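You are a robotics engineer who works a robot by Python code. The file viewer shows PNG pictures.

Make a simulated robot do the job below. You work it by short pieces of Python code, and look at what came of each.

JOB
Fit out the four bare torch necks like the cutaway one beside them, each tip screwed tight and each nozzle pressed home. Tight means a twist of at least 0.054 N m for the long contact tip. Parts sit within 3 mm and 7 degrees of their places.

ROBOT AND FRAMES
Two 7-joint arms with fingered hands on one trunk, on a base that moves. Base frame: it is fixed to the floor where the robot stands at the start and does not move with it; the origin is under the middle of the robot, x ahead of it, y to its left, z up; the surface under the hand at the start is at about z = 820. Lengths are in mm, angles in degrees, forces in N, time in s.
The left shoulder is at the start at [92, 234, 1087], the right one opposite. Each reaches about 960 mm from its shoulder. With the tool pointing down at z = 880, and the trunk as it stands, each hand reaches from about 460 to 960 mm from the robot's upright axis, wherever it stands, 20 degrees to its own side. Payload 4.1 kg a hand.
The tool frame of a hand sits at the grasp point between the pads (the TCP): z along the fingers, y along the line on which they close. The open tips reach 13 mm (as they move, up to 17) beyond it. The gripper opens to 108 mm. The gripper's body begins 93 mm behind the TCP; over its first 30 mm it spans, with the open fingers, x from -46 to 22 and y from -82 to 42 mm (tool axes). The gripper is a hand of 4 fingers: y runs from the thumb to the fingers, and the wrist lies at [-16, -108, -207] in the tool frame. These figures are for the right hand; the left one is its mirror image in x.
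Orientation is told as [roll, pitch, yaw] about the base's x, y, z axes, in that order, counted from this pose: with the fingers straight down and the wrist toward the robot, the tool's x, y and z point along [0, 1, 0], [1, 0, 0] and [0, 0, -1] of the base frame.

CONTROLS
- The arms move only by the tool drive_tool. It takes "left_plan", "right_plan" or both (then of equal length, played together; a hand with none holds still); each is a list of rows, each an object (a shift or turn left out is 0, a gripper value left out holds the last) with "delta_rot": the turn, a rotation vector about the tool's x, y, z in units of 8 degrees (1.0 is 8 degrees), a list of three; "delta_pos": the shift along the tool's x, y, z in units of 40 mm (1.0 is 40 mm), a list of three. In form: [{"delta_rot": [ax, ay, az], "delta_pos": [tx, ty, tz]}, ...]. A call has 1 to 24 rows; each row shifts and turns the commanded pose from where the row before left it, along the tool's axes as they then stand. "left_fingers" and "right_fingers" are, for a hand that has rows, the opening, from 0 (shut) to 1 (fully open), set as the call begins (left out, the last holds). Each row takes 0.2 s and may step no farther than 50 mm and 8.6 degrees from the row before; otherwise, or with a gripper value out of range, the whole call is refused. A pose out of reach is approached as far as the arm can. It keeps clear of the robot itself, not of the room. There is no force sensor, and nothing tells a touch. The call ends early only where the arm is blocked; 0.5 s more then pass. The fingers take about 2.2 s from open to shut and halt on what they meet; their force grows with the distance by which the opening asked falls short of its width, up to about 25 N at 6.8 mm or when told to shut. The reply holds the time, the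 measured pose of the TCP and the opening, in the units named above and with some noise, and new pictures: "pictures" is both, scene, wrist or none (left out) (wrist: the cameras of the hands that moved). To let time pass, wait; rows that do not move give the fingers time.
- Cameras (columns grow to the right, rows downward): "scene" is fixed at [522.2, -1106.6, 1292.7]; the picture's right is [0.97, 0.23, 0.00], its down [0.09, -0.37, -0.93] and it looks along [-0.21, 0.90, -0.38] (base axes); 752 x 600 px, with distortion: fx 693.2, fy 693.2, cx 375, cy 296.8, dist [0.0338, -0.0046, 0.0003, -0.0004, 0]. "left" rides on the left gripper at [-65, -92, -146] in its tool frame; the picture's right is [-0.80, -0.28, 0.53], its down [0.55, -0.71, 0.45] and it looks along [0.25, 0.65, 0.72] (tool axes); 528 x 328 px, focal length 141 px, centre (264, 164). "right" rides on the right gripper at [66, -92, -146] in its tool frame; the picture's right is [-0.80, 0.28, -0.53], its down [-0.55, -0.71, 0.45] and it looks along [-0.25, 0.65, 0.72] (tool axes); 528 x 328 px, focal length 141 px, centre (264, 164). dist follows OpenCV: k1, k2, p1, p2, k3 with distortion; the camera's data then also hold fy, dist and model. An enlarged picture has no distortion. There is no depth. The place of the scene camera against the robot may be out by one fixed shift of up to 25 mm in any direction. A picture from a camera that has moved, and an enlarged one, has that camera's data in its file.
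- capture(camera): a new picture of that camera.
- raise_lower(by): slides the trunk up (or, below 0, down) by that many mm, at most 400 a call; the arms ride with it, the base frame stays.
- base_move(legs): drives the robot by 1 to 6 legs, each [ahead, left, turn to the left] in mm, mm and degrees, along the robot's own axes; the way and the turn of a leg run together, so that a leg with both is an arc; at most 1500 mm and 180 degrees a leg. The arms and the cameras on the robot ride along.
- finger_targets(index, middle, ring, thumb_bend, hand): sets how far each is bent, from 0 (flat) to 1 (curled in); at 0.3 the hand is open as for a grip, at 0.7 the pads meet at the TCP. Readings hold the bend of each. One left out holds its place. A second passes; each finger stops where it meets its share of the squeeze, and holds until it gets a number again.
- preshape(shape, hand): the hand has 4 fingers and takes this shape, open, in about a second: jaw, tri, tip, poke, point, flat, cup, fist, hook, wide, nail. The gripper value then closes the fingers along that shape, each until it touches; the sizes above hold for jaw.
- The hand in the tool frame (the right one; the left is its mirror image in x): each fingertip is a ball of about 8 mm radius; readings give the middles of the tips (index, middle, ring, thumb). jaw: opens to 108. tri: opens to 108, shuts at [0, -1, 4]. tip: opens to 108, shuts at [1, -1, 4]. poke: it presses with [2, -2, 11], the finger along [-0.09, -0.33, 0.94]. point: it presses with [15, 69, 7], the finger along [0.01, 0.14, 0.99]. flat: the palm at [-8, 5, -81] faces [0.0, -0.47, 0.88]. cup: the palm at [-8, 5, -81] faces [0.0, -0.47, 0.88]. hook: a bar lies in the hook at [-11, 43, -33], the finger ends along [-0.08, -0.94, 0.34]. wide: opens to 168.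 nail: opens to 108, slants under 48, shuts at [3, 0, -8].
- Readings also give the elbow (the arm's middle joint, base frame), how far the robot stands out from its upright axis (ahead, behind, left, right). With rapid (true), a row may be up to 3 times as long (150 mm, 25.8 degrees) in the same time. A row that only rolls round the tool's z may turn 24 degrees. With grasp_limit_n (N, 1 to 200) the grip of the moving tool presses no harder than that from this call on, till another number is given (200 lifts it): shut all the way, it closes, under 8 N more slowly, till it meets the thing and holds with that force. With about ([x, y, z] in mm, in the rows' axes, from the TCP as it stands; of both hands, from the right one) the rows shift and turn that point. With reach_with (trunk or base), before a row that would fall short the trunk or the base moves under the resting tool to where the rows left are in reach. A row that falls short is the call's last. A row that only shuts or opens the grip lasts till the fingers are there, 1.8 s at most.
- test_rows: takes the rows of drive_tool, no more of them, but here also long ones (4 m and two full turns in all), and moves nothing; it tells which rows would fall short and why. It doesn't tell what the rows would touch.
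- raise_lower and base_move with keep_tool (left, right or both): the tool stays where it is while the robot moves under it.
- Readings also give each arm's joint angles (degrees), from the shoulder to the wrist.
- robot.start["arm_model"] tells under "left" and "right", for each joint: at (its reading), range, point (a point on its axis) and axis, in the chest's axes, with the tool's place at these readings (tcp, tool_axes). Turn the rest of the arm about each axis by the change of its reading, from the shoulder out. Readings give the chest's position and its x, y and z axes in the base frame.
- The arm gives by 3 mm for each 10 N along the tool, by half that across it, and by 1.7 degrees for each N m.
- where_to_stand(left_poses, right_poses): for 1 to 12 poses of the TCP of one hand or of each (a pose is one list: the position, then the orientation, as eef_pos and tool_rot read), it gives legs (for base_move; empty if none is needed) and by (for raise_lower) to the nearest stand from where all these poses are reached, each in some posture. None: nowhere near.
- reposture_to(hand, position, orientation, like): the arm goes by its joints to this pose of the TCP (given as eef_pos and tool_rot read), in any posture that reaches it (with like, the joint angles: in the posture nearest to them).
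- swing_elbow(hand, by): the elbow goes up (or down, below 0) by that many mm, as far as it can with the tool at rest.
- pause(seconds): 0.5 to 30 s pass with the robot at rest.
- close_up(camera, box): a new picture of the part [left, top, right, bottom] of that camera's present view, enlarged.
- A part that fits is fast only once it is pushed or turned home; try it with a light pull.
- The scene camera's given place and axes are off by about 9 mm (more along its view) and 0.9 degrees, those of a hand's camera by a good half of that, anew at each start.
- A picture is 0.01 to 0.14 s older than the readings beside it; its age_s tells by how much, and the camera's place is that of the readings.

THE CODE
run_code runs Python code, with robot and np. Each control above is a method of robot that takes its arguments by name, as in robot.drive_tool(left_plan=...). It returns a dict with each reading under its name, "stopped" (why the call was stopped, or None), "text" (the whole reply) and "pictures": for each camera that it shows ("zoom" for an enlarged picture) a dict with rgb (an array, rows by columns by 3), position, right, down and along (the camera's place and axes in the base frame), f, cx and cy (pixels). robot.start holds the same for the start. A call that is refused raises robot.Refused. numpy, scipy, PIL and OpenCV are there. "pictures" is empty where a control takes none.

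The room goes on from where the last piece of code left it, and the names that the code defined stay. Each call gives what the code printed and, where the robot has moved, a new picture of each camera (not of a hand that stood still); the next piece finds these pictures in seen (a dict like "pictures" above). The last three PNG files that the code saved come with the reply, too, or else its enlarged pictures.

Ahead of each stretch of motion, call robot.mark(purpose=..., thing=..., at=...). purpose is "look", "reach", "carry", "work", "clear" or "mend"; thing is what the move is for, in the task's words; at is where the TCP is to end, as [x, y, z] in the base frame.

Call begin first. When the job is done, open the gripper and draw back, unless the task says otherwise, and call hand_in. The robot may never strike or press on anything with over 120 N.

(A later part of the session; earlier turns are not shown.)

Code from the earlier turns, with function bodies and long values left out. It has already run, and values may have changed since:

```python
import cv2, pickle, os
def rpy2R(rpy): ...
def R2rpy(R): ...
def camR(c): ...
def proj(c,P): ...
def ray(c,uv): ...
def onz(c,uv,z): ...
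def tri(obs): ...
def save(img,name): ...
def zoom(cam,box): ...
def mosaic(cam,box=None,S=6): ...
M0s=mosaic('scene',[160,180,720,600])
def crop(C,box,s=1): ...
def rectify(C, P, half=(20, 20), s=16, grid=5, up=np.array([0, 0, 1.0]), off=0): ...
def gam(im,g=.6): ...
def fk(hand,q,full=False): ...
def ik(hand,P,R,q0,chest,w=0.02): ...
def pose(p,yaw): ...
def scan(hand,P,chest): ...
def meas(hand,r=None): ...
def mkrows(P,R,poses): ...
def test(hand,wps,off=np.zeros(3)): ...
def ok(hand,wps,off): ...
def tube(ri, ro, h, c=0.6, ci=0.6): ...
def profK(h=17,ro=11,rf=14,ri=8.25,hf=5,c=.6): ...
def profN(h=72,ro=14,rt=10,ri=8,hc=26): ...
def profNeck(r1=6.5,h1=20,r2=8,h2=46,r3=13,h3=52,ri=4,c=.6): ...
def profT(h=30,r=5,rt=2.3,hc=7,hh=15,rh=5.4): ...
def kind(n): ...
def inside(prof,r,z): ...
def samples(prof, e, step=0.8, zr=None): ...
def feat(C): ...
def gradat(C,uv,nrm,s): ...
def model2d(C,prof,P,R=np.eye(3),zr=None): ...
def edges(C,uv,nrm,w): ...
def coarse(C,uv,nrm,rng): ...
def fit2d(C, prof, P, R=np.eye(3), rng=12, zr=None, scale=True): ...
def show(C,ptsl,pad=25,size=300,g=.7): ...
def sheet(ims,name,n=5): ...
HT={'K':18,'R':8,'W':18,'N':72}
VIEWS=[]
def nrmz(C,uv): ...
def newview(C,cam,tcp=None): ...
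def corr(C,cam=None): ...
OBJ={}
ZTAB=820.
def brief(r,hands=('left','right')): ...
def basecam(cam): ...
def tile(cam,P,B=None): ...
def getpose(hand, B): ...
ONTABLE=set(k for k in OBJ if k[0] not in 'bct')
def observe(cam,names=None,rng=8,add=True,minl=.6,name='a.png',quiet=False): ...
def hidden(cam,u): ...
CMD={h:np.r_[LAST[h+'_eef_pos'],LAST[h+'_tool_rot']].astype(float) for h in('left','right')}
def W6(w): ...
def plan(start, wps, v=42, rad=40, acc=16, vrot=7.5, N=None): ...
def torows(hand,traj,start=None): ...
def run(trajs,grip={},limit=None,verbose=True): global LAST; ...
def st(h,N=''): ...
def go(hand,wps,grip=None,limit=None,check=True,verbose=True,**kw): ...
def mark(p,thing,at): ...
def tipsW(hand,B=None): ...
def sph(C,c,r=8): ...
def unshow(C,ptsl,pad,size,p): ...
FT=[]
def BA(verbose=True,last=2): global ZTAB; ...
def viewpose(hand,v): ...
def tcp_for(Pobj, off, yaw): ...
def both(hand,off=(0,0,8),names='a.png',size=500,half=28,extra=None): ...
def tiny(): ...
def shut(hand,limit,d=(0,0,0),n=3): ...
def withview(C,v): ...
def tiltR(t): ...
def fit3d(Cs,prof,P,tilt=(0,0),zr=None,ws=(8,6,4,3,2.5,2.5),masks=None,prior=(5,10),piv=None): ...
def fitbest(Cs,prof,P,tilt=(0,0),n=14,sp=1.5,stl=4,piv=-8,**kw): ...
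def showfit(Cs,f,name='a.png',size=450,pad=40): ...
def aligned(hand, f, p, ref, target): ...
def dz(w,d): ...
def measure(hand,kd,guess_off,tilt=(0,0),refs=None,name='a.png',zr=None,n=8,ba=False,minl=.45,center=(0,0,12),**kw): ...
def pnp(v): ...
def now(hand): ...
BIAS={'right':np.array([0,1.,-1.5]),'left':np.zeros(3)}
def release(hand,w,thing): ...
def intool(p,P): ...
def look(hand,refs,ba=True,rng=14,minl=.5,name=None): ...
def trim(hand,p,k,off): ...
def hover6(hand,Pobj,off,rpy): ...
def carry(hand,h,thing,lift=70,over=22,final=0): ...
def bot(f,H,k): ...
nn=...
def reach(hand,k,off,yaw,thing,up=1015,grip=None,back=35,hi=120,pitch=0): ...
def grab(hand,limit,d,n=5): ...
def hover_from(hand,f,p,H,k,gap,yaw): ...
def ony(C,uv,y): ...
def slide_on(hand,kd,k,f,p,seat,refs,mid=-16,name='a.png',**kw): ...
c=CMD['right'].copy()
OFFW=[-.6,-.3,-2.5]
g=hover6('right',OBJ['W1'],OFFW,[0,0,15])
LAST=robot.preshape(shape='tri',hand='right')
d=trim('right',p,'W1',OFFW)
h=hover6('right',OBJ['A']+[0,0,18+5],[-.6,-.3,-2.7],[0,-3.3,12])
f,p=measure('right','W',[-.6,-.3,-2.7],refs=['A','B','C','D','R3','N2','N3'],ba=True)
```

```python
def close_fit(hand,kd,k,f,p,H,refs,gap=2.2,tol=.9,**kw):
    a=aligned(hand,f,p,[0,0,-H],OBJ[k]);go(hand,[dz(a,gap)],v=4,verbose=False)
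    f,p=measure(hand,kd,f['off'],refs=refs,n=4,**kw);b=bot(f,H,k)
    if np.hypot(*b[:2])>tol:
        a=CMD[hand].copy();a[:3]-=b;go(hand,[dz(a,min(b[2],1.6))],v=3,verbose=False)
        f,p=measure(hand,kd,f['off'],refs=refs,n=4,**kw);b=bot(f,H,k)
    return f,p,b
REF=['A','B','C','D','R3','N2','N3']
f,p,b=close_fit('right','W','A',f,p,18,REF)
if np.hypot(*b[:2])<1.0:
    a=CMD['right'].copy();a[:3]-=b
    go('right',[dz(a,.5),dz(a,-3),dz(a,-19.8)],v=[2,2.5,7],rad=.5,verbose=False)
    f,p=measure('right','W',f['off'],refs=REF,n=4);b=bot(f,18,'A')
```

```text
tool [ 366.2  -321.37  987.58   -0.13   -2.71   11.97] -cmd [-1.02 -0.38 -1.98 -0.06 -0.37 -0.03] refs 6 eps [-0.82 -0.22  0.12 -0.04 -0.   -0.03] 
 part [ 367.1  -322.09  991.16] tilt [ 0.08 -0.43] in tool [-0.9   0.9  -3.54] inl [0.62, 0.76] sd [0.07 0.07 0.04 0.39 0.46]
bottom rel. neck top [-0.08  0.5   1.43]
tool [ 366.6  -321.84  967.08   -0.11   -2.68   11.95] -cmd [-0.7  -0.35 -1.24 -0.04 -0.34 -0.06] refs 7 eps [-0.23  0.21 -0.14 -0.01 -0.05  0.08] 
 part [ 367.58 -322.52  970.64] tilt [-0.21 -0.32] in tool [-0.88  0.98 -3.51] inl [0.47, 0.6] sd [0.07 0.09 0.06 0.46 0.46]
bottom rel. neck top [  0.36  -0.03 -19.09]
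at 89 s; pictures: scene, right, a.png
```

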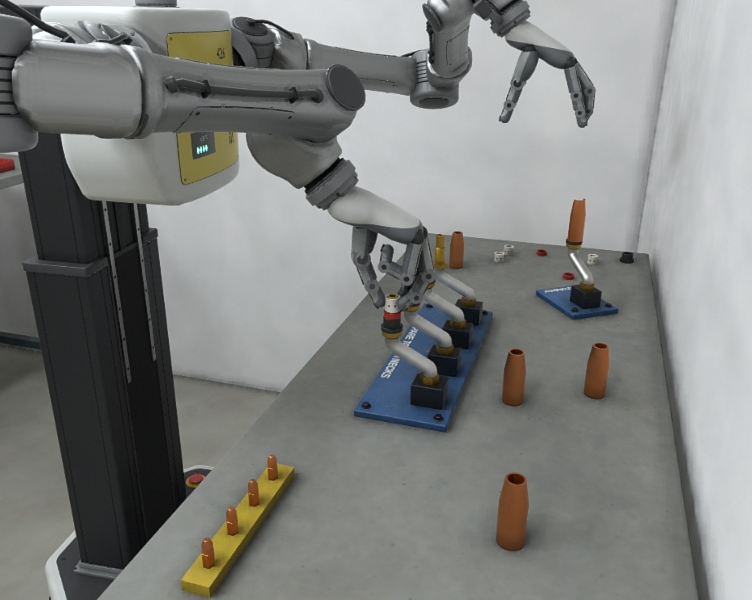

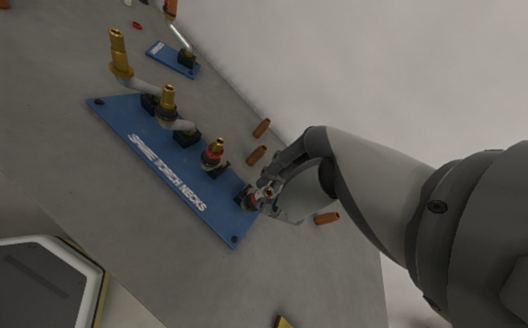

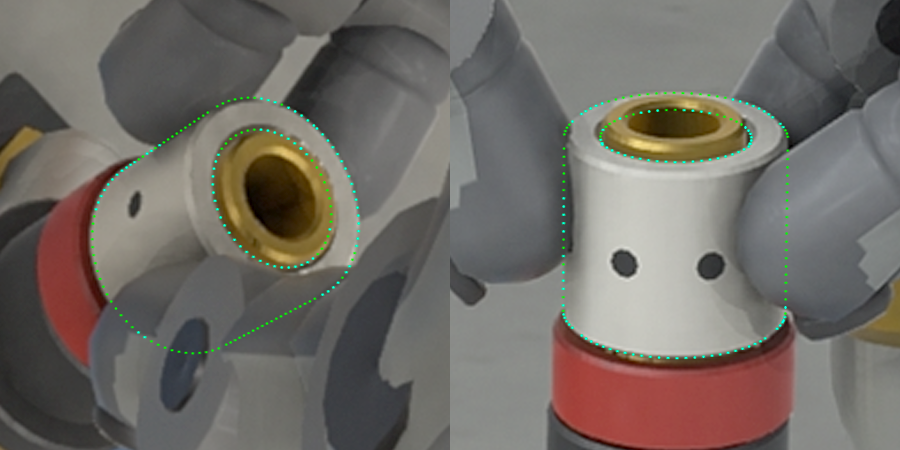

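```python
CMD['left']=np.r_[LAST['left_eef_pos'],LAST['left_tool_rot']].astype(float);print(CMD['left'],now('left'),LAST['chest position'])
for y in (40,50,55,60,65,70):
    K=OBJ['K4'];print(y,ok('left',[[K[0]-40,K[1]-20,960,y],[K[0],K[1],836,y]],np.zeros(3)))
tiny()
```

```text
[ 530.9   83.3 1136.9    0.1    0.1    0. ] [ 531.77   84.46 1135.86    0.35    0.12   -0.1 ] [-110.6, -50.3, 1209.5]
40 ok
50 ok
55 ok
60 ok
65 ok
70 ok
at 89 s; pictures: scene
```

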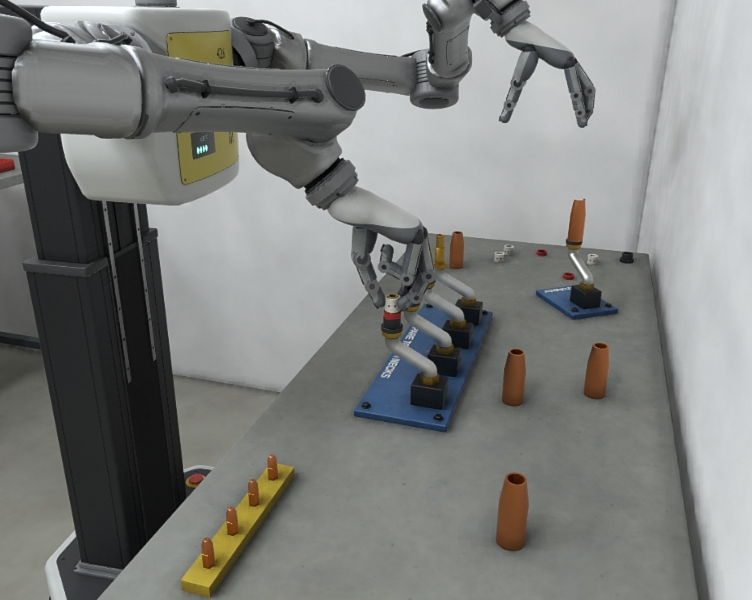

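```python
release('right',38,'white gas diffuser')
CMD['left']=np.array([531.3,83.8,1136.6,.15,.1,0])
K=OBJ['K4'];mark('reach','black insulator sleeve',K)
LAST=robot.preshape(shape='tri',hand='left')
c=CMD['right'].copy();T=OBJ['T4']
tr=plan(c,[np.r_[c[:2],1010,c[3:]],[T[0]+10,T[1]+20,1000,-10],[T[0],T[1],915,-15]],rad=[30,60,0],v=[28,42,30])
tl=plan(CMD['left'],[[640,290,1050,35],[K[0]-22,K[1],885,63]],rad=110,v=42)
N=max(len(tr),len(tl))
run({'right':tr,'left':tl},{'left':38/108})
p=look('left',['K4','W4','R4','R3','W2','W3'],rng=25,name='b.png');d=trim('left',p,'K4',[.8,-.5,-1.5])
tw=tipsW('left');z=corr(mosaic('left',[225,140,313,240]));zs=tile('scene',tw[[0,3]].mean(0));vL=VIEWS[-1]
sheet([show(z,[sph(z,t,7.3) for t in tw[[0,1,3]]],size=600),show(zs,[sph(zs,t,7.3) for t in tw[[0,1,3]]],size=600)],'a.png')
```

```text
[right t=94.2 n=13] at [ 277.8 -525.   912.1   -0.2   -0.2  -14.9] err [-1.72 -0.46 -2.9  -0.2  -0.2   0.1 ] w=37.7 tips=[[8.5, 26.9, 5.3], [-9.0, 27.3, 5.0], [-26.2, -7.4, -59.8], [-1.9, -28.4, 2.0]] elbow=[-34.8, -648.1, 1350.0]
[left t=94.2 n=13] at [709.1 341.1 885.8   0.    0.2  63. ] err [ 0.41 -1.1   0.8   0.    0.2   0.  ] w=37.5 tips=[[-9.0, 26.9, 3.7], [11.1, 25.9, 4.2], [27.1, -8.1, -59.9], [2.4, -26.6, 2.5]] elbow=[307.8, 331.8, 1102.8]
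left K4:0.88(-10.8,3.9) W4:0.94(-12.8,4.0) R4:1.00(-11.0,1.3)
tool [706.96 341.66 886.28   0.13   0.23  62.96] -cmd [-1.73 -0.54  1.28  0.13  0.23 -0.04] eps [ 0.44 -0.2  -0.19 -0.01 -0.04  0.03]
K4 in tool [-19.91  10.64  47.1 ] trim [ 23.32   0.39 -48.69]
at 94 s; pictures: scene, right, left, b.png, a.png
```

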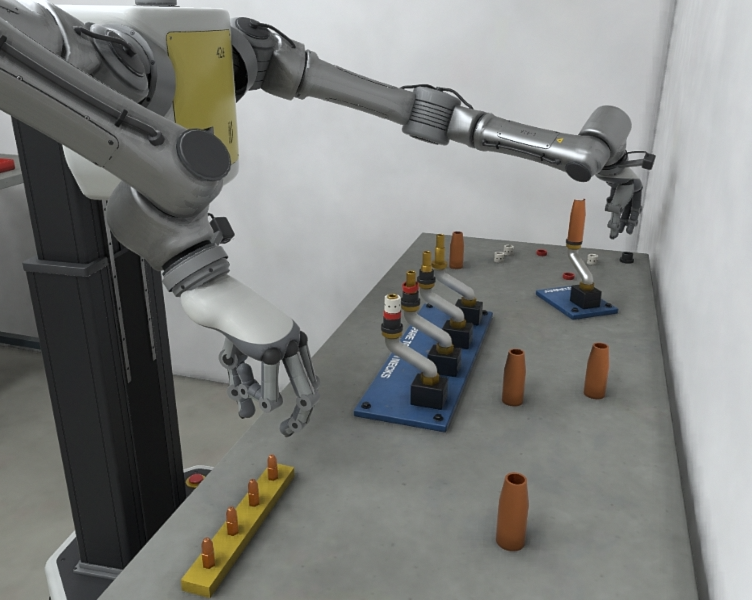

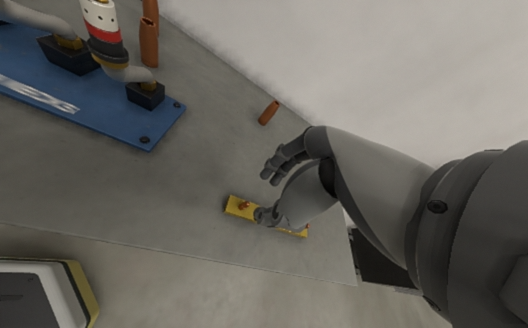

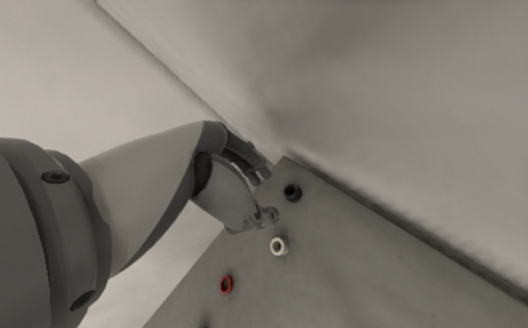

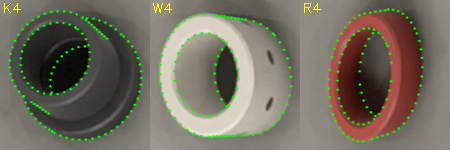

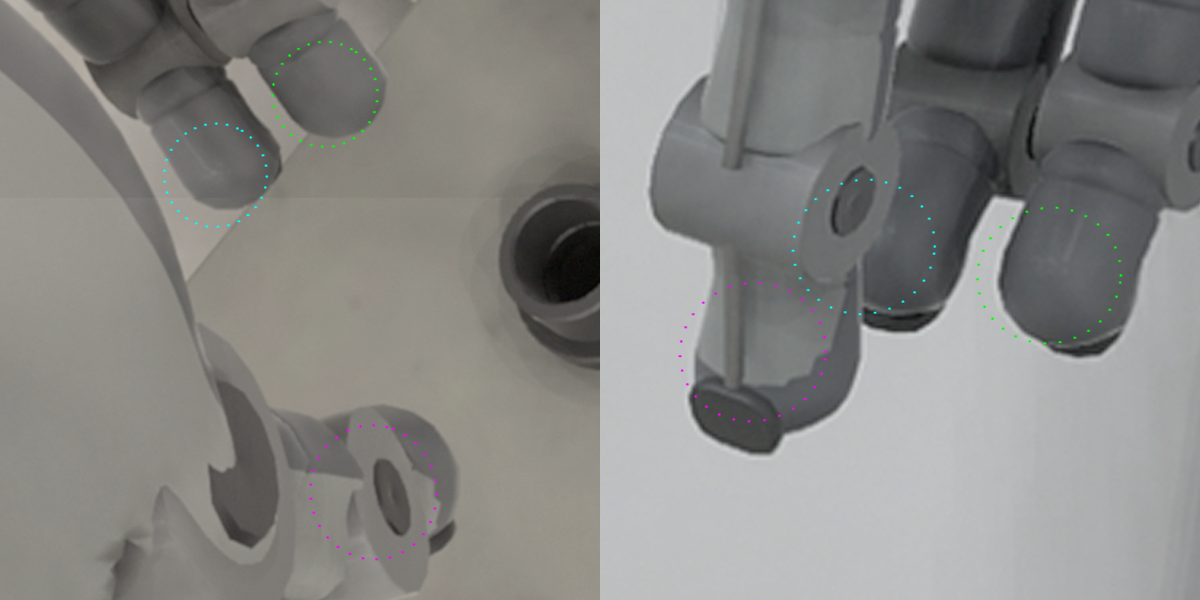

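```python
tl_=np.array(LAST['left_fingertips'])
for i,q in((0,(332,86)),(1,(222,157)),(3,(392,471))): FT.append(('left',vL,'left',tl_[i],nrmz(z,unshow(z,[sph(z,t,7.3) for t in tw[[0,1,3]]],25,600,q)),4.))
for i,q in((0,(470,276)),(1,(300,246)),(3,(189,363))): FT.append(('left',vL,'scene',tl_[i],nrmz(zs,unshow(zs,[sph(zs,t,7.3) for t in tw[[0,1,3]]],25,600,q)),3.))
SIGP=.5
sd=BA(2,last=30)
p=viewpose('left',vL);d=trim('left',p,'K4',[.8,-.5,-1.5]);print(p,OBJ['K4'],sd['K4'])
e0=onz(corr(M0s),(2*1461,2*222),ZTAB)
B=basecam('left');print('camera to edge',(e0-B['position'])@nn);tiny()
```

```text
cost 70.8 dof 298 ztab [821.16  71.52  89.84] 0.45
scene [-0.69 -1.56  3.7   0.18  0.33 -0.13] +- [0.59 0.51 0.63 0.01 0.03 0.03]
left [-3.21  0.43  5.16 -0.06 -0.1  -0.18] +- [0.57 0.53 0.59 0.11 0.11 0.09]
right [-2.31 -1.63 -4.66 -0.21 -0.11 -0.09] +- [0.34 0.31 0.37 0.04 0.04 0.04]
0 scene 34 None {}
1 right 21 [-0.43  0.64 -0.57 -0.07 -0.14 -0.05] {}
2 left 11 [-0.39  0.1  -0.34  0.26 -0.03  0.04] {}
3 right 12 [-0.84  0.23 -0.94 -0.01  0.14  0.06] {}
4 left 8 [ 0.07 -0.17  0.03  0.01  0.02 -0.02] {}
5 right 10 [ 0.3   0.02  0.47 -0.04 -0.06 -0.04] {}
6 right 6 [ 0.16 -0.32 -0.45  0.02  0.05 -0.1 ] {}
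7 right 8 [ 0.54 -0.6   0.15  0.11  0.01 -0.01] {}
8 right 6 [ 0.18 -0.28 -0.3   0.03 -0.05  0.03] {}
9 right 4 [ 1.06  0.25  0.56 -0.01 -0.02 -0.05] {}
10 right 6 [ 0.42 -0.21  0.51 -0.01 -0.07 -0.01] {}
11 right 2 [-0.44 -0.21  0.49 -0.03 -0.   -0.07] {}
12 right 7 [-0.81 -0.39 -0.24 -0.02  0.03  0.01] {}
13 right 4 [-0.38  0.95 -0.67  0.06  0.06  0.04] {}
14 right 2 [-0.32  0.84  0.    0.05 -0.01  0.06] {}
15 right 6 [ 0.04  0.1  -0.98  0.02  0.03 -0.01] {}
16 right 3 [-0.13 -0.71  0.81 -0.07  0.03  0.01] {}
17 right 1 [ 0.12  0.08 -0.09 -0.    0.   -0.  ] {}
18 right 7 [-0.46  0.02  0.11 -0.02 -0.    0.01] {}
19 right 4 [-0.43  0.39  0.35 -0.13  0.03  0.  ] {}
20 right 7 [-0.02 -0.1   0.25 -0.02 -0.04  0.05] {}
21 left 3 [ 0.96  0.09 -0.07  0.01 -0.03  0.04] {}
ft [ 0.3   0.82  0.9  -0.22  0.66  1.56  0.34  0.29 -1.17  0.46  0.08 -0.39  0.17  1.1  -1.5   1.03  0.08  0.24 -1.54  0.39 -1.52 -0.81]
K4 in tool [-18.28   9.9   47.14] trim [ 21.53   0.49 -48.73]
[707.48 341.95 886.4    0.16   0.21  62.97] [728.07 342.37 839.17] [0.48 0.52 0.46]
camera to edge 41.63667746047309
at 94 s; pictures: none, as the robot has not moved
```

```python
OFFKL=[.6,-.5,-1.5]
d=trim('left',p,'K4',OFFKL);g=CMD['left'].copy();g[:3]+=d+[0,0,.5]
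go('left',[dz(g,24),g],v=[22,12],rad=12)
p=look('left',['K4','W4','R4'],rng=14);d=trim('left',p,'K4',OFFKL)
Cs=both('left',half=45)
```

```text
K4 in tool [-18.28   9.9   47.14] trim [ 21.35   0.58 -48.73]
[left t=96.5 n=5] at [728.2 344.4 838.2   0.    0.1  63. ] err [-1.84  1.62  1.43  0.    0.1   0.  ] w=37.5 tips=[[-9.0, 26.9, 3.7], [11.1, 25.9, 4.2], [27.1, -8.1, -59.9], [2.4, -26.6, 2.5]] elbow=[324.3, 278.5, 1093.0]
left K4:0.79(-1.5,0.0) W4:0.94(-0.9,-5.5) R4:0.98(3.8,-8.7)
tool [726.87 345.88 837.92   0.21   0.04  63.01] -cmd [-3.17  3.1   1.15  0.21  0.04  0.01] eps [ 0.06 -0.54  0.53  0.01  0.07  0.06]
K4 in tool [-2.48 -2.38 -1.15] trim [ 1.88 -3.07 -0.36]
at 96 s; pictures: scene, left, a.png
```

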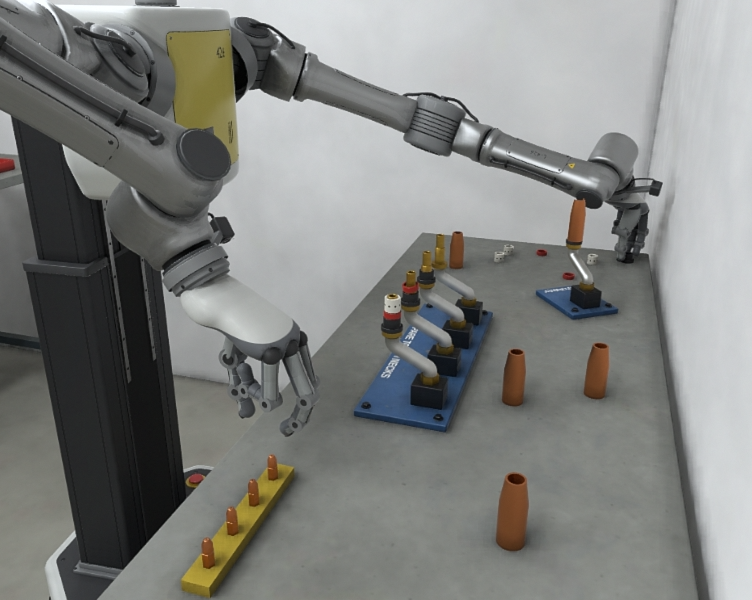

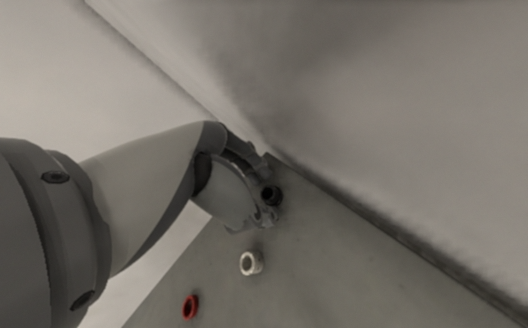

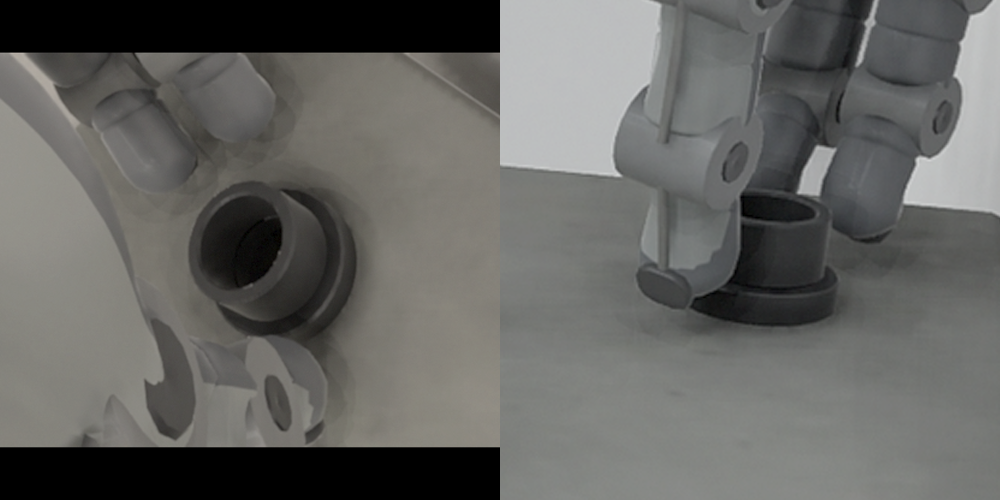

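```python
g=CMD['left'].copy();g[:3]+=d;go('left',[g],v=4,verbose=False)
p=look('left',['K4','W4','R4'],rng=10);d=trim('left',p,'K4',OFFKL)
assert np.linalg.norm(d)<2.2
grab('left',10,d);ONTABLE.discard('K4')
BIAS['left']=np.array([-.5,0,0.])
h=hover6('left',OBJ['D']+[0,0,18+8],[.6,0,-1.9],[0,-3.3,-15]);mark('carry','black insulator sleeve',dz(h,-54))
c=CMD['left'].copy()
go('left',[dz(c,40)-[8,0,0,0,0,0],[600,300,990,0,-1,25],[450,130,1045,0,-3,-10],dz(h,28),h],rad=[25,100,100,22,0],v=[25,42,42,38,14])
f,p=measure('left','K',[.6,0,-1.9],refs=['A','B','C','D','N2','N3','N1'],ba=True);b=bot(f,18,'D')
```

```text
left K4:0.82(1.1,-3.7) W4:0.94(0.6,-4.8) R4:0.98(1.3,-5.8)
tool [729.77 340.94 838.36   0.2    0.04  62.93] -cmd [-2.16  1.23  1.95  0.2   0.04 -0.07] eps [-0.47 -0.21 -0.04  0.01  0.    0.06]
K4 in tool [ 2.24  0.87 -0.69] trim [-0.84  1.97 -0.81]
Traceback (most recent call last):
  File "code55", line 4, in <module>
    assert np.linalg.norm(d)<2.2
           ^^^^^^^^^^^^^^^^^^^^^
AssertionError
at 97 s; pictures: scene, left, 676_zoom.png, 677_zoom.png, 678_zoom.png
```

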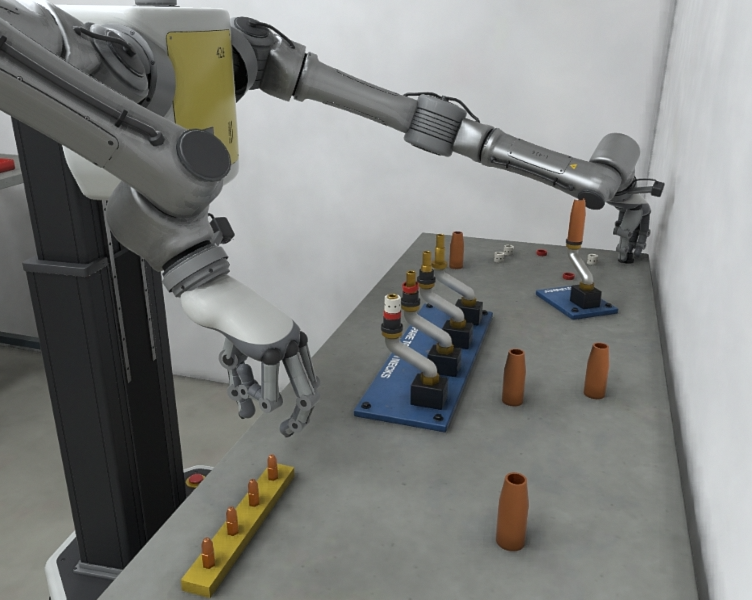

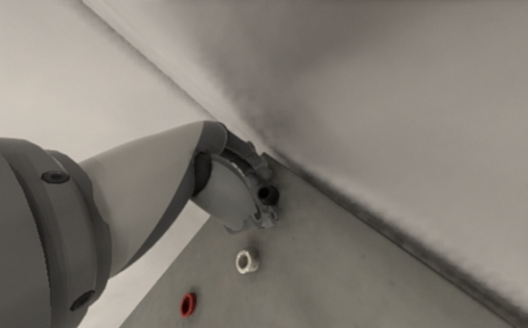

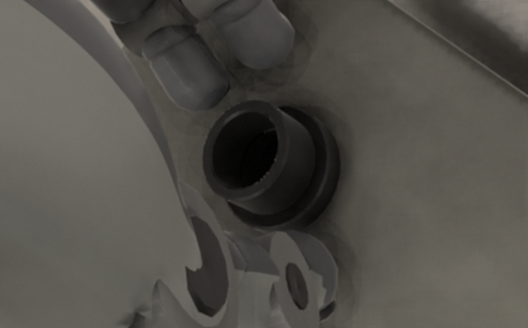

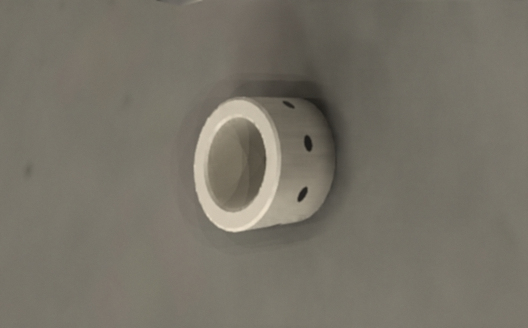

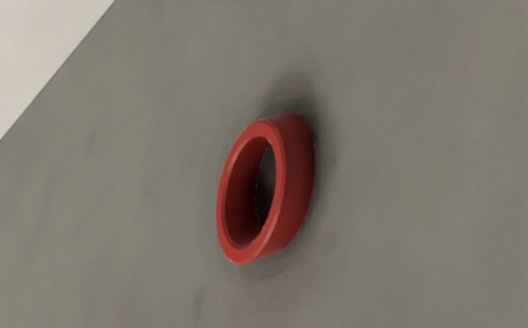

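```python
shut('left',10,d*[.7,.7,1],n=6);ONTABLE.discard('K4')
BIAS['left']=np.array([-.5,0,0.])
h=hover6('left',OBJ['D']+[0,0,18+8],[.6,0,-1.9],[0,-3.3,-15]);mark('carry','black insulator sleeve',dz(h,-54))
c=CMD['left'].copy()
go('left',[dz(c,40)-[8,0,0,0,0,0],[600,300,990,0,-1,25],[450,130,1045,0,-3,-10],dz(h,28),h],rad=[25,100,100,22,0],v=[25,42,42,38,14])
f,p=measure('left','K',[.6,0,-1.9],refs=['A','B','C','D','N2','N3','N1'],ba=True);b=bot(f,18,'D')
```

```text
[left t=98.8 n=6] at [730.3 341.8 836.7   0.    0.   63. ] err [-1.04  0.71  1.09  0.    0.    0.  ] w=15.2 tips=[[-8.6, 12.7, 3.8], [9.7, 13.6, 3.7], [27.1, -8.7, -62.9], [-0.1, -17.7, 3.2]] elbow=[322.5, 274.0, 1092.5]
[left t=104.0 n=20] at [386.8 -54.5 996.   -0.3  -3.2 -14.9] err [-2.94  0.12  0.04 -0.3   0.1   0.1 ] w=14.4 tips=[[-9.6, 12.3, 3.7], [10.1, 11.9, 3.8], [27.3, -4.3, -70.9], [-0.1, -17.0, 2.5]] elbow=[311.6, 318.3, 1093.3]
left A:0.39(-3.0,6.1)X B:0.63(-3.0,5.8) C:0.72(-3.4,5.4) D:0.63(-2.8,5.9) N2:0.88(-0.4,3.3) N3:0.88(0.6,3.6) N1:0.87(0.3,3.7)
tool [387.05 -55.14 996.28  -0.16  -3.21 -14.9 ] -cmd [-2.69 -0.52  0.32 -0.16  0.09  0.1 ] refs 6 eps [ 0.15 -0.74  0.22  0.01 -0.07  0.03] 
 part [386.44 -55.01 999.01] tilt [-6.02  3.61] in tool [-0.04 -0.47 -2.76] inl [0.67, 0.62] sd [0.08 0.08 0.06 0.34 0.39]
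bottom rel. neck top [-4.12 -3.1   9.38]
at 104 s; pictures: scene, left, a.png
```

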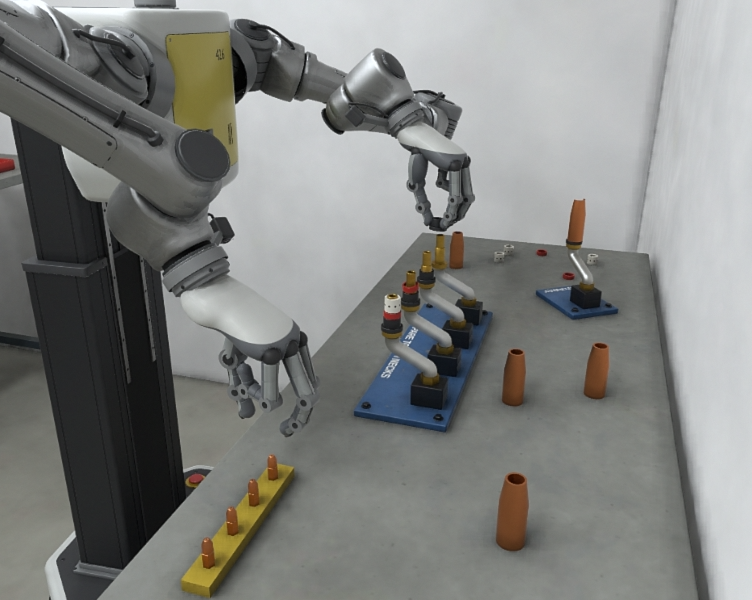

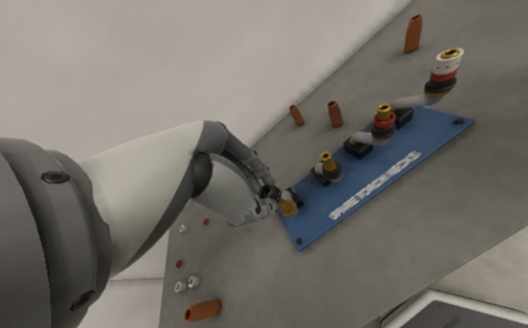

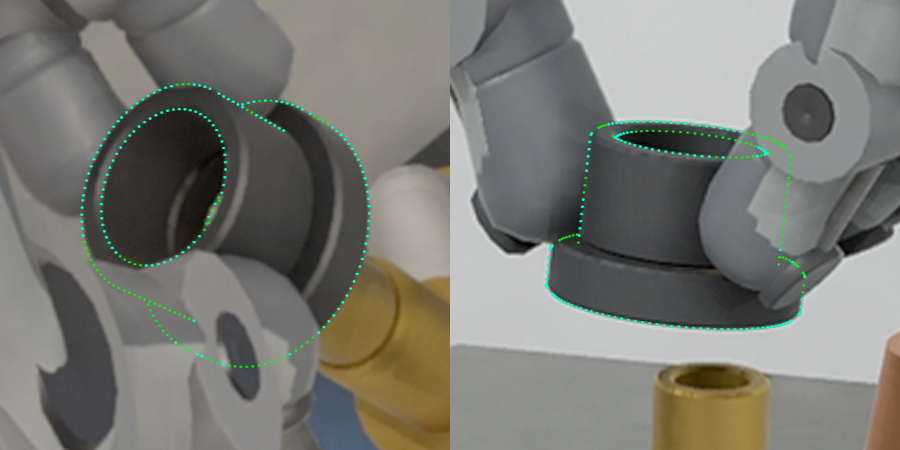

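```python
REFL=['B','C','D','N2','N3','N1']
a=aligned('left',f,p,[0,0,-18],OBJ['D']);go('left',[dz(a,4)],v=8,verbose=False)
f,p=measure('left','K',f['off'],refs=REFL,n=4);b=bot(f,18,'D')
f,p=slide_on('left','K','D',f,p,-46,REFL)
```

```text
tool [391.06 -52.27 991.92   7.07  -4.91 -15.41] -cmd [-1.84  0.85  1.16  0.3   0.29  0.1 ] refs 4 eps [ 0.17  1.51 -0.39  0.15 -0.02  0.06] 
 part [390.55 -52.33 994.13] tilt [ 0.67 -0.16] in tool [ 0.08 -0.28 -2.25] inl [0.66, 0.69] sd [0.09 0.08 0.05 0.35 0.42]
bottom rel. neck top [1.17 1.67 4.37]
tool [390.81 -54.47 972.01   6.26  -5.23 -15.33] -cmd [-0.97  0.14  1.62  0.17 -0.01  0.11] refs 4 eps [ 1.    0.56  0.03  0.07 -0.03  0.11] 
 part [389.99 -54.58 974.6 ] tilt [-0.36 -0.01] in tool [-0.03 -0.51 -2.67] inl [0.68, 0.59] sd [0.09 0.08 0.06 0.35 0.46]
bottom rel. neck top [  0.57  -0.9  -15.16]
tool [390.36 -53.44 940.86   6.35  -5.3  -15.38] -cmd [-0.85  0.27  1.11  0.26 -0.08  0.06] refs 4 eps [-0.18 -1.27  0.43  0.01 -0.01  0.03] 
 part [389.15 -53.79 944.1 ] tilt [ 0.63 -0.13] in tool [-0.28 -0.76 -3.37] inl [0.49, 0.5] sd [0.08 0.09 0.08 0.41 0.45]
bottom rel. neck top [ -0.23   0.21 -45.67]
at 108 s; pictures: scene, left, a.png
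```

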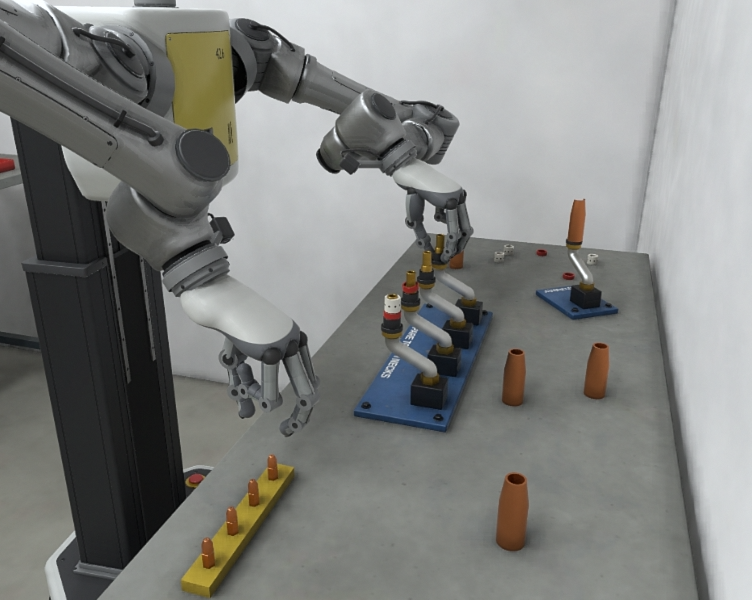

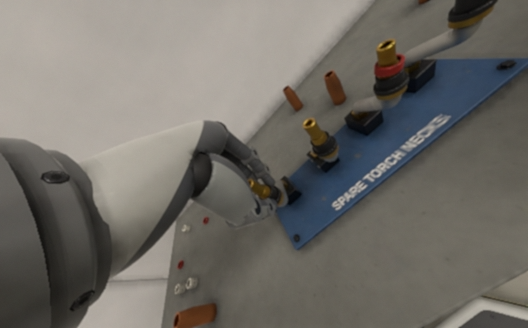

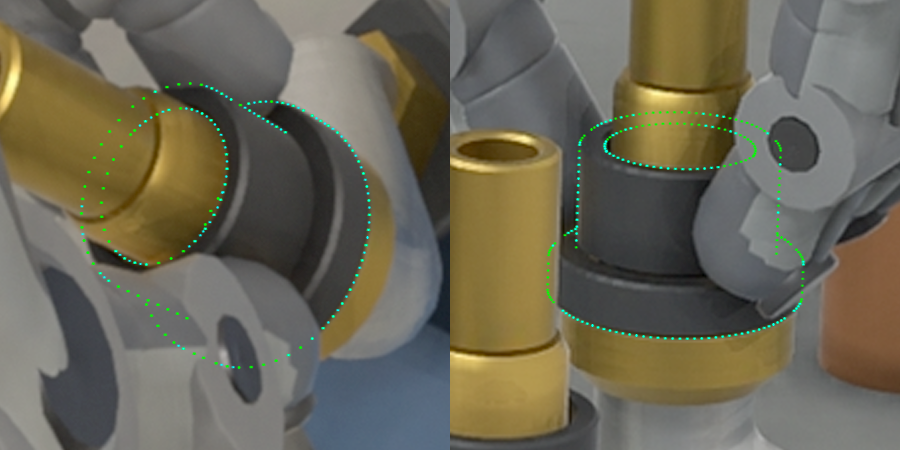

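```python
release('left',40,'black insulator sleeve')
c=CMD['left'].copy()
go('left',[np.r_[c[:2],1008,c[3:]],[c[0]+25,c[1]+85,1005,0,-2,-18]],rad=28,v=[30,40],verbose=False)
OFFRL=[-1.1,-.6,-7.2];BIAS['left']=np.array([-1.,.3,1.])
g=hover6('left',OBJ['R3'],OFFRL,[0,-1.5,-18]);mark('reach','red ring',g)
LAST=robot.preshape(shape='nail',hand='left')
go('left',[[485,200,990,0,-1.5,-18],dz(g,85)-[12,-3,0,0,0,0],dz(g,16)],rad=[70,45,0],v=[42,42,22],grip=34/108)
p=look('left',['R3','W4','K4','R4','N3'][:2]+['R4','N3']);d=trim('left',p,'R3',OFFRL)
Cs=both('left',off=(0,0,0),half=45)
```

```text
[left t=115.9 n=12] at [609.4 214.5 837.8   0.1  -1.6 -17.8] err [-1.17  0.91  1.02  0.1  -0.1   0.2 ] w=35.5 tips=[[-1.4, 25.1, -8.5], [9.9, -3.8, -50.3], [26.2, -6.7, -60.1], [0.8, -25.7, -9.9]] elbow=[216.0, 448.4, 1073.4]
left R3:0.93(1.7,-1.1) W4:0.81(2.4,-1.7) R4:0.88(3.7,-4.5)
tool [608.78 214.8  836.72   0.2   -1.56 -17.96] -cmd [-1.79  1.21 -0.06  0.2  -0.06  0.04] eps [-0.12  0.24  0.34  0.03  0.02  0.01]
R3 in tool [-1.84  0.01  7.76] trim [  0.76  -0.97 -14.94]
at 116 s; pictures: scene, left, a.png
```

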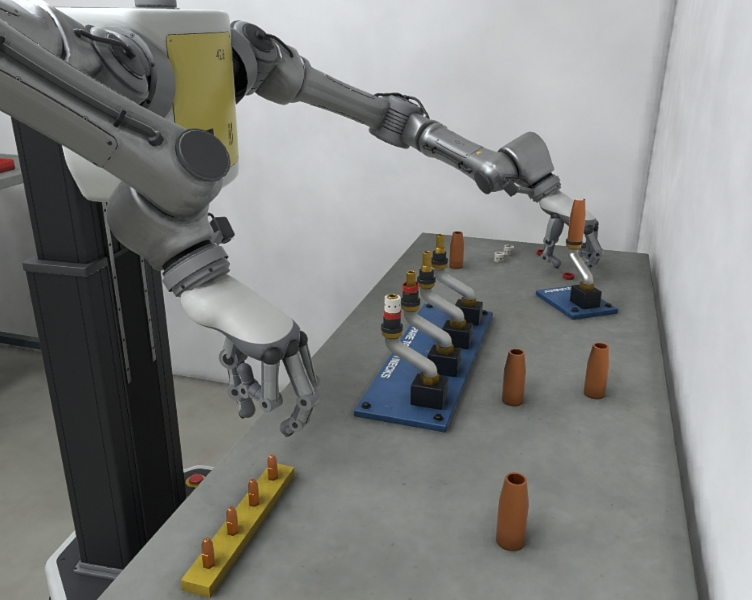

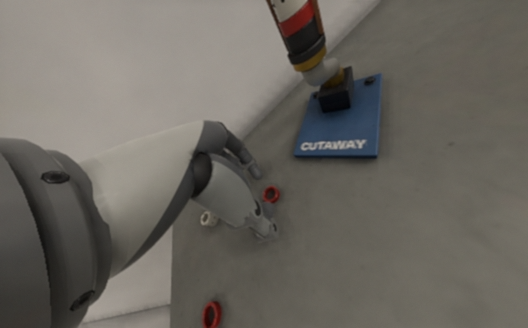

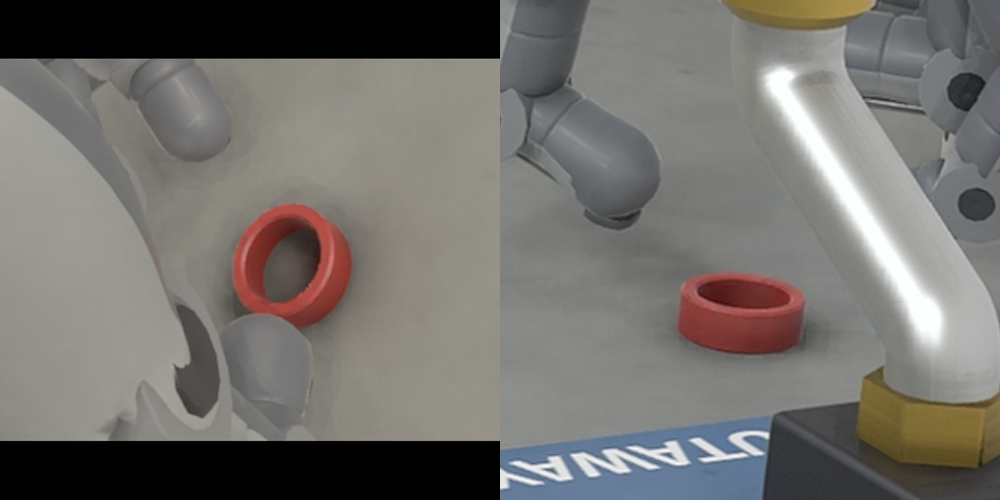

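```python
zc=corr(mosaic('left',[262,0,350,85]));save(gam(zc['rgb'],.7),'c.png')
g=CMD['left'].copy();g[:3]+=d+[0,0,-.3];go('left',[g],v=7,verbose=False)
p=look('left',['R3','W4','R4']);d=trim('left',p,'R3',OFFRL)
assert np.linalg.norm(d)<2.6
d[2]=min(d[2],0)
grab('left',5,d,n=7);ONTABLE.discard('R3')
mark('carry','red ring',OBJ['C']+[0,0,-24])
c=CMD['left'].copy()
go('left',[dz(c,16),dz(c,60)+[-50,-5,0,0,0,0]],v=[8,22],rad=8)
f,p=measure('left','R',[-1,-1,-5],refs=['W4','R4','W2','W3'],center=(0,0,-4),piv=-4,stl=7,n=12)
```

```text
left R3:0.96(3.2,-1.1) W4:0.97(3.1,-1.0) R4:0.63(5.5,-1.9)
tool [609.56 212.7  823.03   0.18  -1.6  -17.96] -cmd [-1.76  0.08  1.49  0.18 -0.1   0.04] eps [ 0.09  0.44  0.3   0.03  0.01 -0.02]
R3 in tool [-0.11 -1.08 -5.95] trim [-0.12  1.08 -1.26]
[left t=119.4 n=7] at [609.8 212.2 821.7   0.1  -1.6 -17.8] err [-1.41 -1.5   1.42  0.1  -0.1   0.2 ] w=16.9 tips=[[-1.7, 16.0, -7.1], [9.2, -3.6, -60.4], [26.8, -5.7, -68.9], [-1.2, -16.8, -9.2]] elbow=[217.7, 447.1, 1068.3]
[left t=121.0 n=6] at [561.5 209.1 880.5   0.1  -1.6 -17.8] err [ 0.29  0.4   0.22  0.1  -0.1   0.2 ] w=13.2 tips=[[-3.2, 14.4, -8.0], [8.7, -2.8, -59.6], [26.5, -5.9, -67.3], [-1.8, -15.9, -7.9]] elbow=[190.4, 478.3, 1091.3]
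tool [559.51 209.66 880.14   0.18  -1.64 -17.93] -cmd [-1.7   0.96 -0.13  0.18 -0.14  0.07] refs 2 eps [-1.03  0.56  0.08  0.    0.04 -0.  ] 
 part [558.3  208.23 882.85] tilt [ 3.99 -2.27] in tool [-1.73 -0.63 -2.73] inl [0.58, 0.74] sd [0.08 0.08 0.07 0.52 0.55]
at 121 s; pictures: scene, left, c.png, a.png
```

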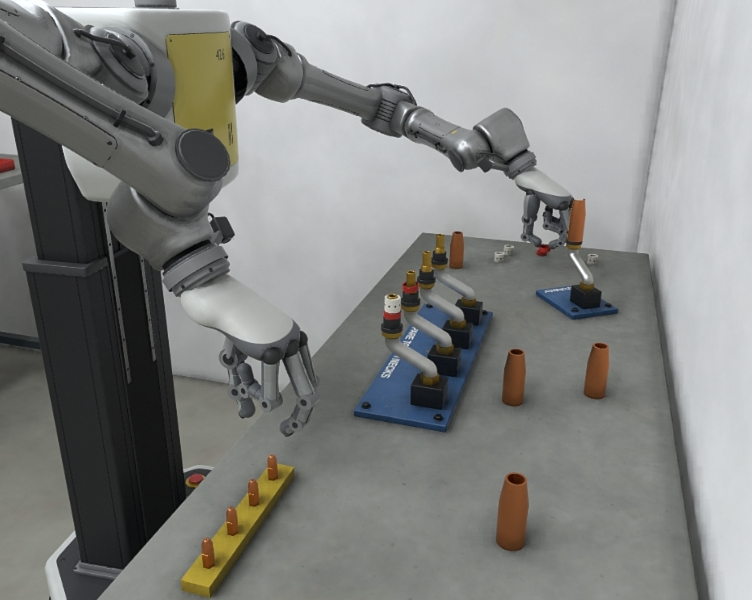

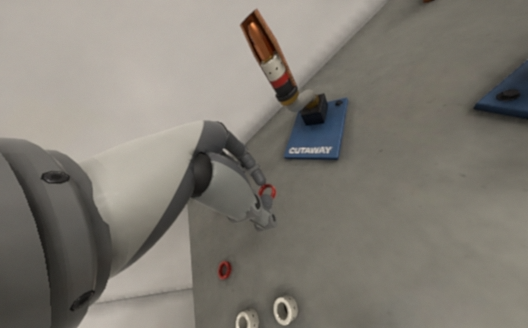

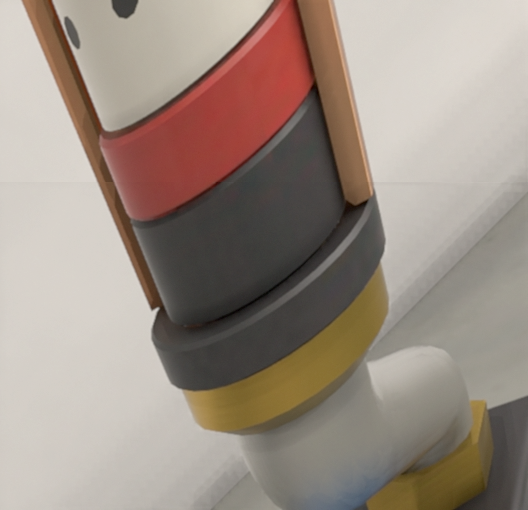

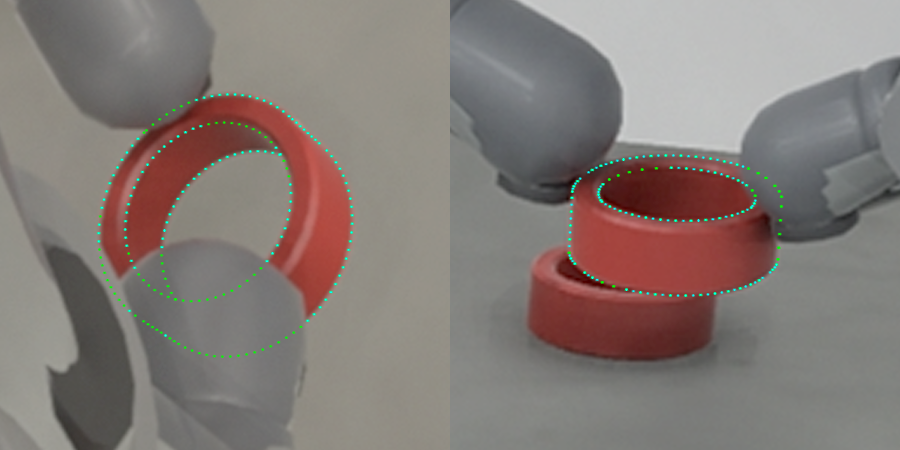

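```python
zc=corr(mosaic('left',[225,0,313,115]));save(cv2.resize(gam(zc['rgb'],.7),None,fx=1.2,fy=1.2),'c.png');ZCUT=zc
h=hover_from('left',f,p,8,'C',8,-20);print(h)
go('left',[[470,120,1000,h[3],h[4],-20],np.r_[h[0]+15,h[1]+50,1030,h[3:]],dz(h,20),h],rad=[90,50,15,0],v=[38,38,30,12])
REFL=['B','C','N2','N3','N1','W2','W3','R4','W4']
f,p=measure('left','R',f['off'],refs=REFL,center=(0,0,4),piv=-4,ba=True,stl=5);b=bot(f,8,'C')
```

```text
[ 383.89 -142.47  983.91   -4.32   -0.7   -20.  ]
[left t=125.0 n=15] at [ 383.3 -143.1  986.8   -4.5   -0.5  -19.9] err [-0.59 -0.63  2.89 -0.18  0.2   0.1 ] w=13.8 tips=[[-3.0, 14.1, -7.2], [8.6, -2.6, -57.6], [26.9, -6.9, -66.3], [-0.9, -15.2, -9.5]] elbow=[331.5, 249.0, 1094.0]
left B:0.64(-1.0,1.0) C:0.55(-2.2,2.2) N2:0.89(-0.4,-0.2) N3:0.90(-0.0,0.1) N1:0.88(1.0,-1.2) W2:0.86(-1.9,1.2) R4:0.98(-1.4,0.8) W4:0.79(-0.8,0.3)
tool [ 382.39 -142.86  985.76   -4.21   -0.52  -19.97] -cmd [-1.5  -0.39  1.84  0.12  0.18  0.03] refs 8 eps [ 0.2  -0.39 -0.44  0.   -0.02  0.03] 
 part [ 381.43 -144.64  988.73] tilt [1.17 1.06] in tool [-2.22 -0.27 -2.82] inl [0.53, 0.73] sd [0.07 0.08 0.06 0.41 0.47]
bottom rel. neck top [-0.49 -1.2   8.99]
at 125 s; pictures: scene, left, c.png, a.png
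```

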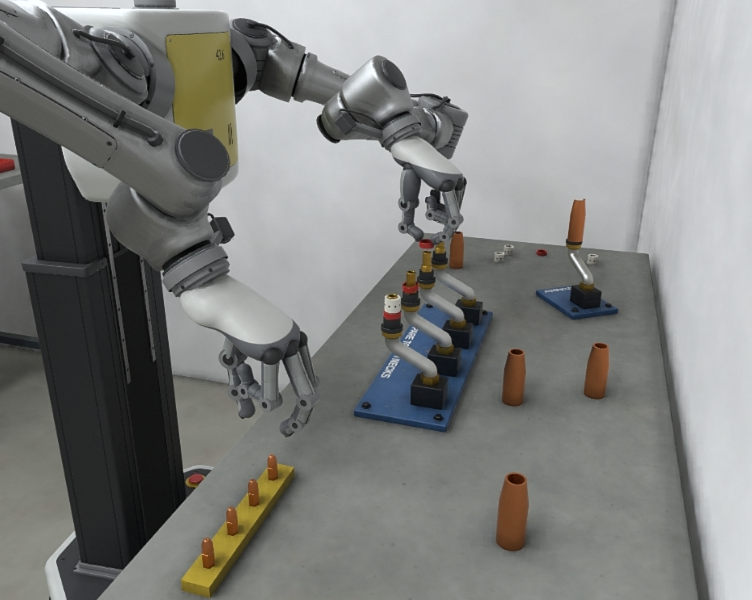

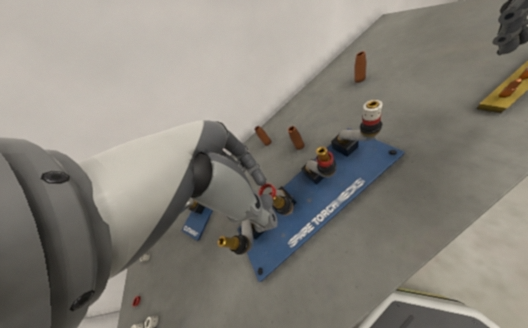

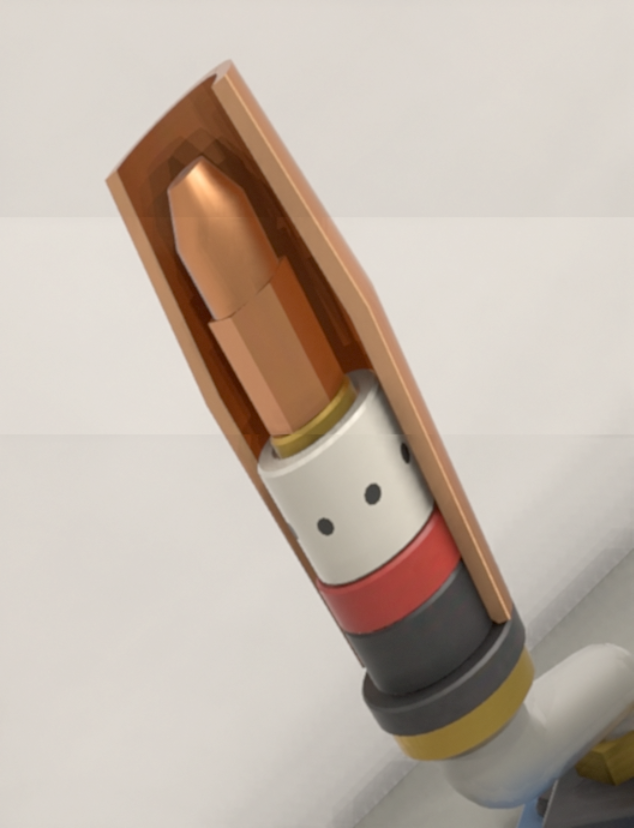

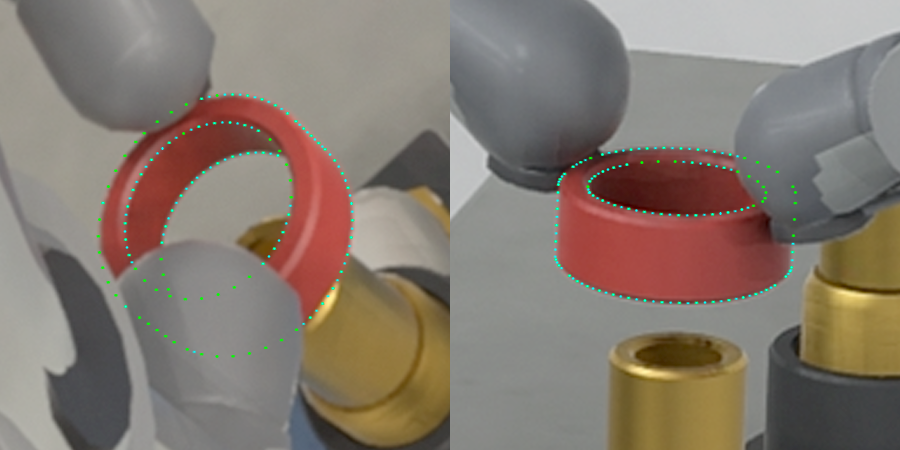

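```python
f,p=slide_on('left','R','C',f,p,-28,REFL,mid=-14,center=(0,0,0),piv=-4)
```

```text
tool [ 382.83 -140.53  962.15   -5.14   -2.05  -19.96] -cmd [-1.46  0.64  1.25 -0.08  0.05  0.02] refs 6 eps [ 0.03  0.35 -0.4   0.    0.01  0.05] 
 part [ 381.77 -142.19  965.02] tilt [-1.36  0.87] in tool [-2.17 -0.33 -2.7 ] inl [0.48, 0.58] sd [0.07 0.08 0.08 0.62 0.51]
bottom rel. neck top [ -0.13   0.91 -14.71]
tool [ 382.99 -141.76  949.21   -5.13   -2.04  -19.94] -cmd [-1.42  0.31  1.39 -0.07  0.06  0.04] refs 6 eps [ 0.06  0.32  0.01  0.08  0.   -0.01] 
 part [ 381.79 -143.47  952.1 ] tilt [0.43 0.25] in tool [-2.27 -0.44 -2.71] inl [0.44, 0.6] sd [0.07 0.08 0.08 0.63 0.59]
bottom rel. neck top [ -0.02  -0.13 -27.64]
at 127 s; pictures: scene, left, a.png
```

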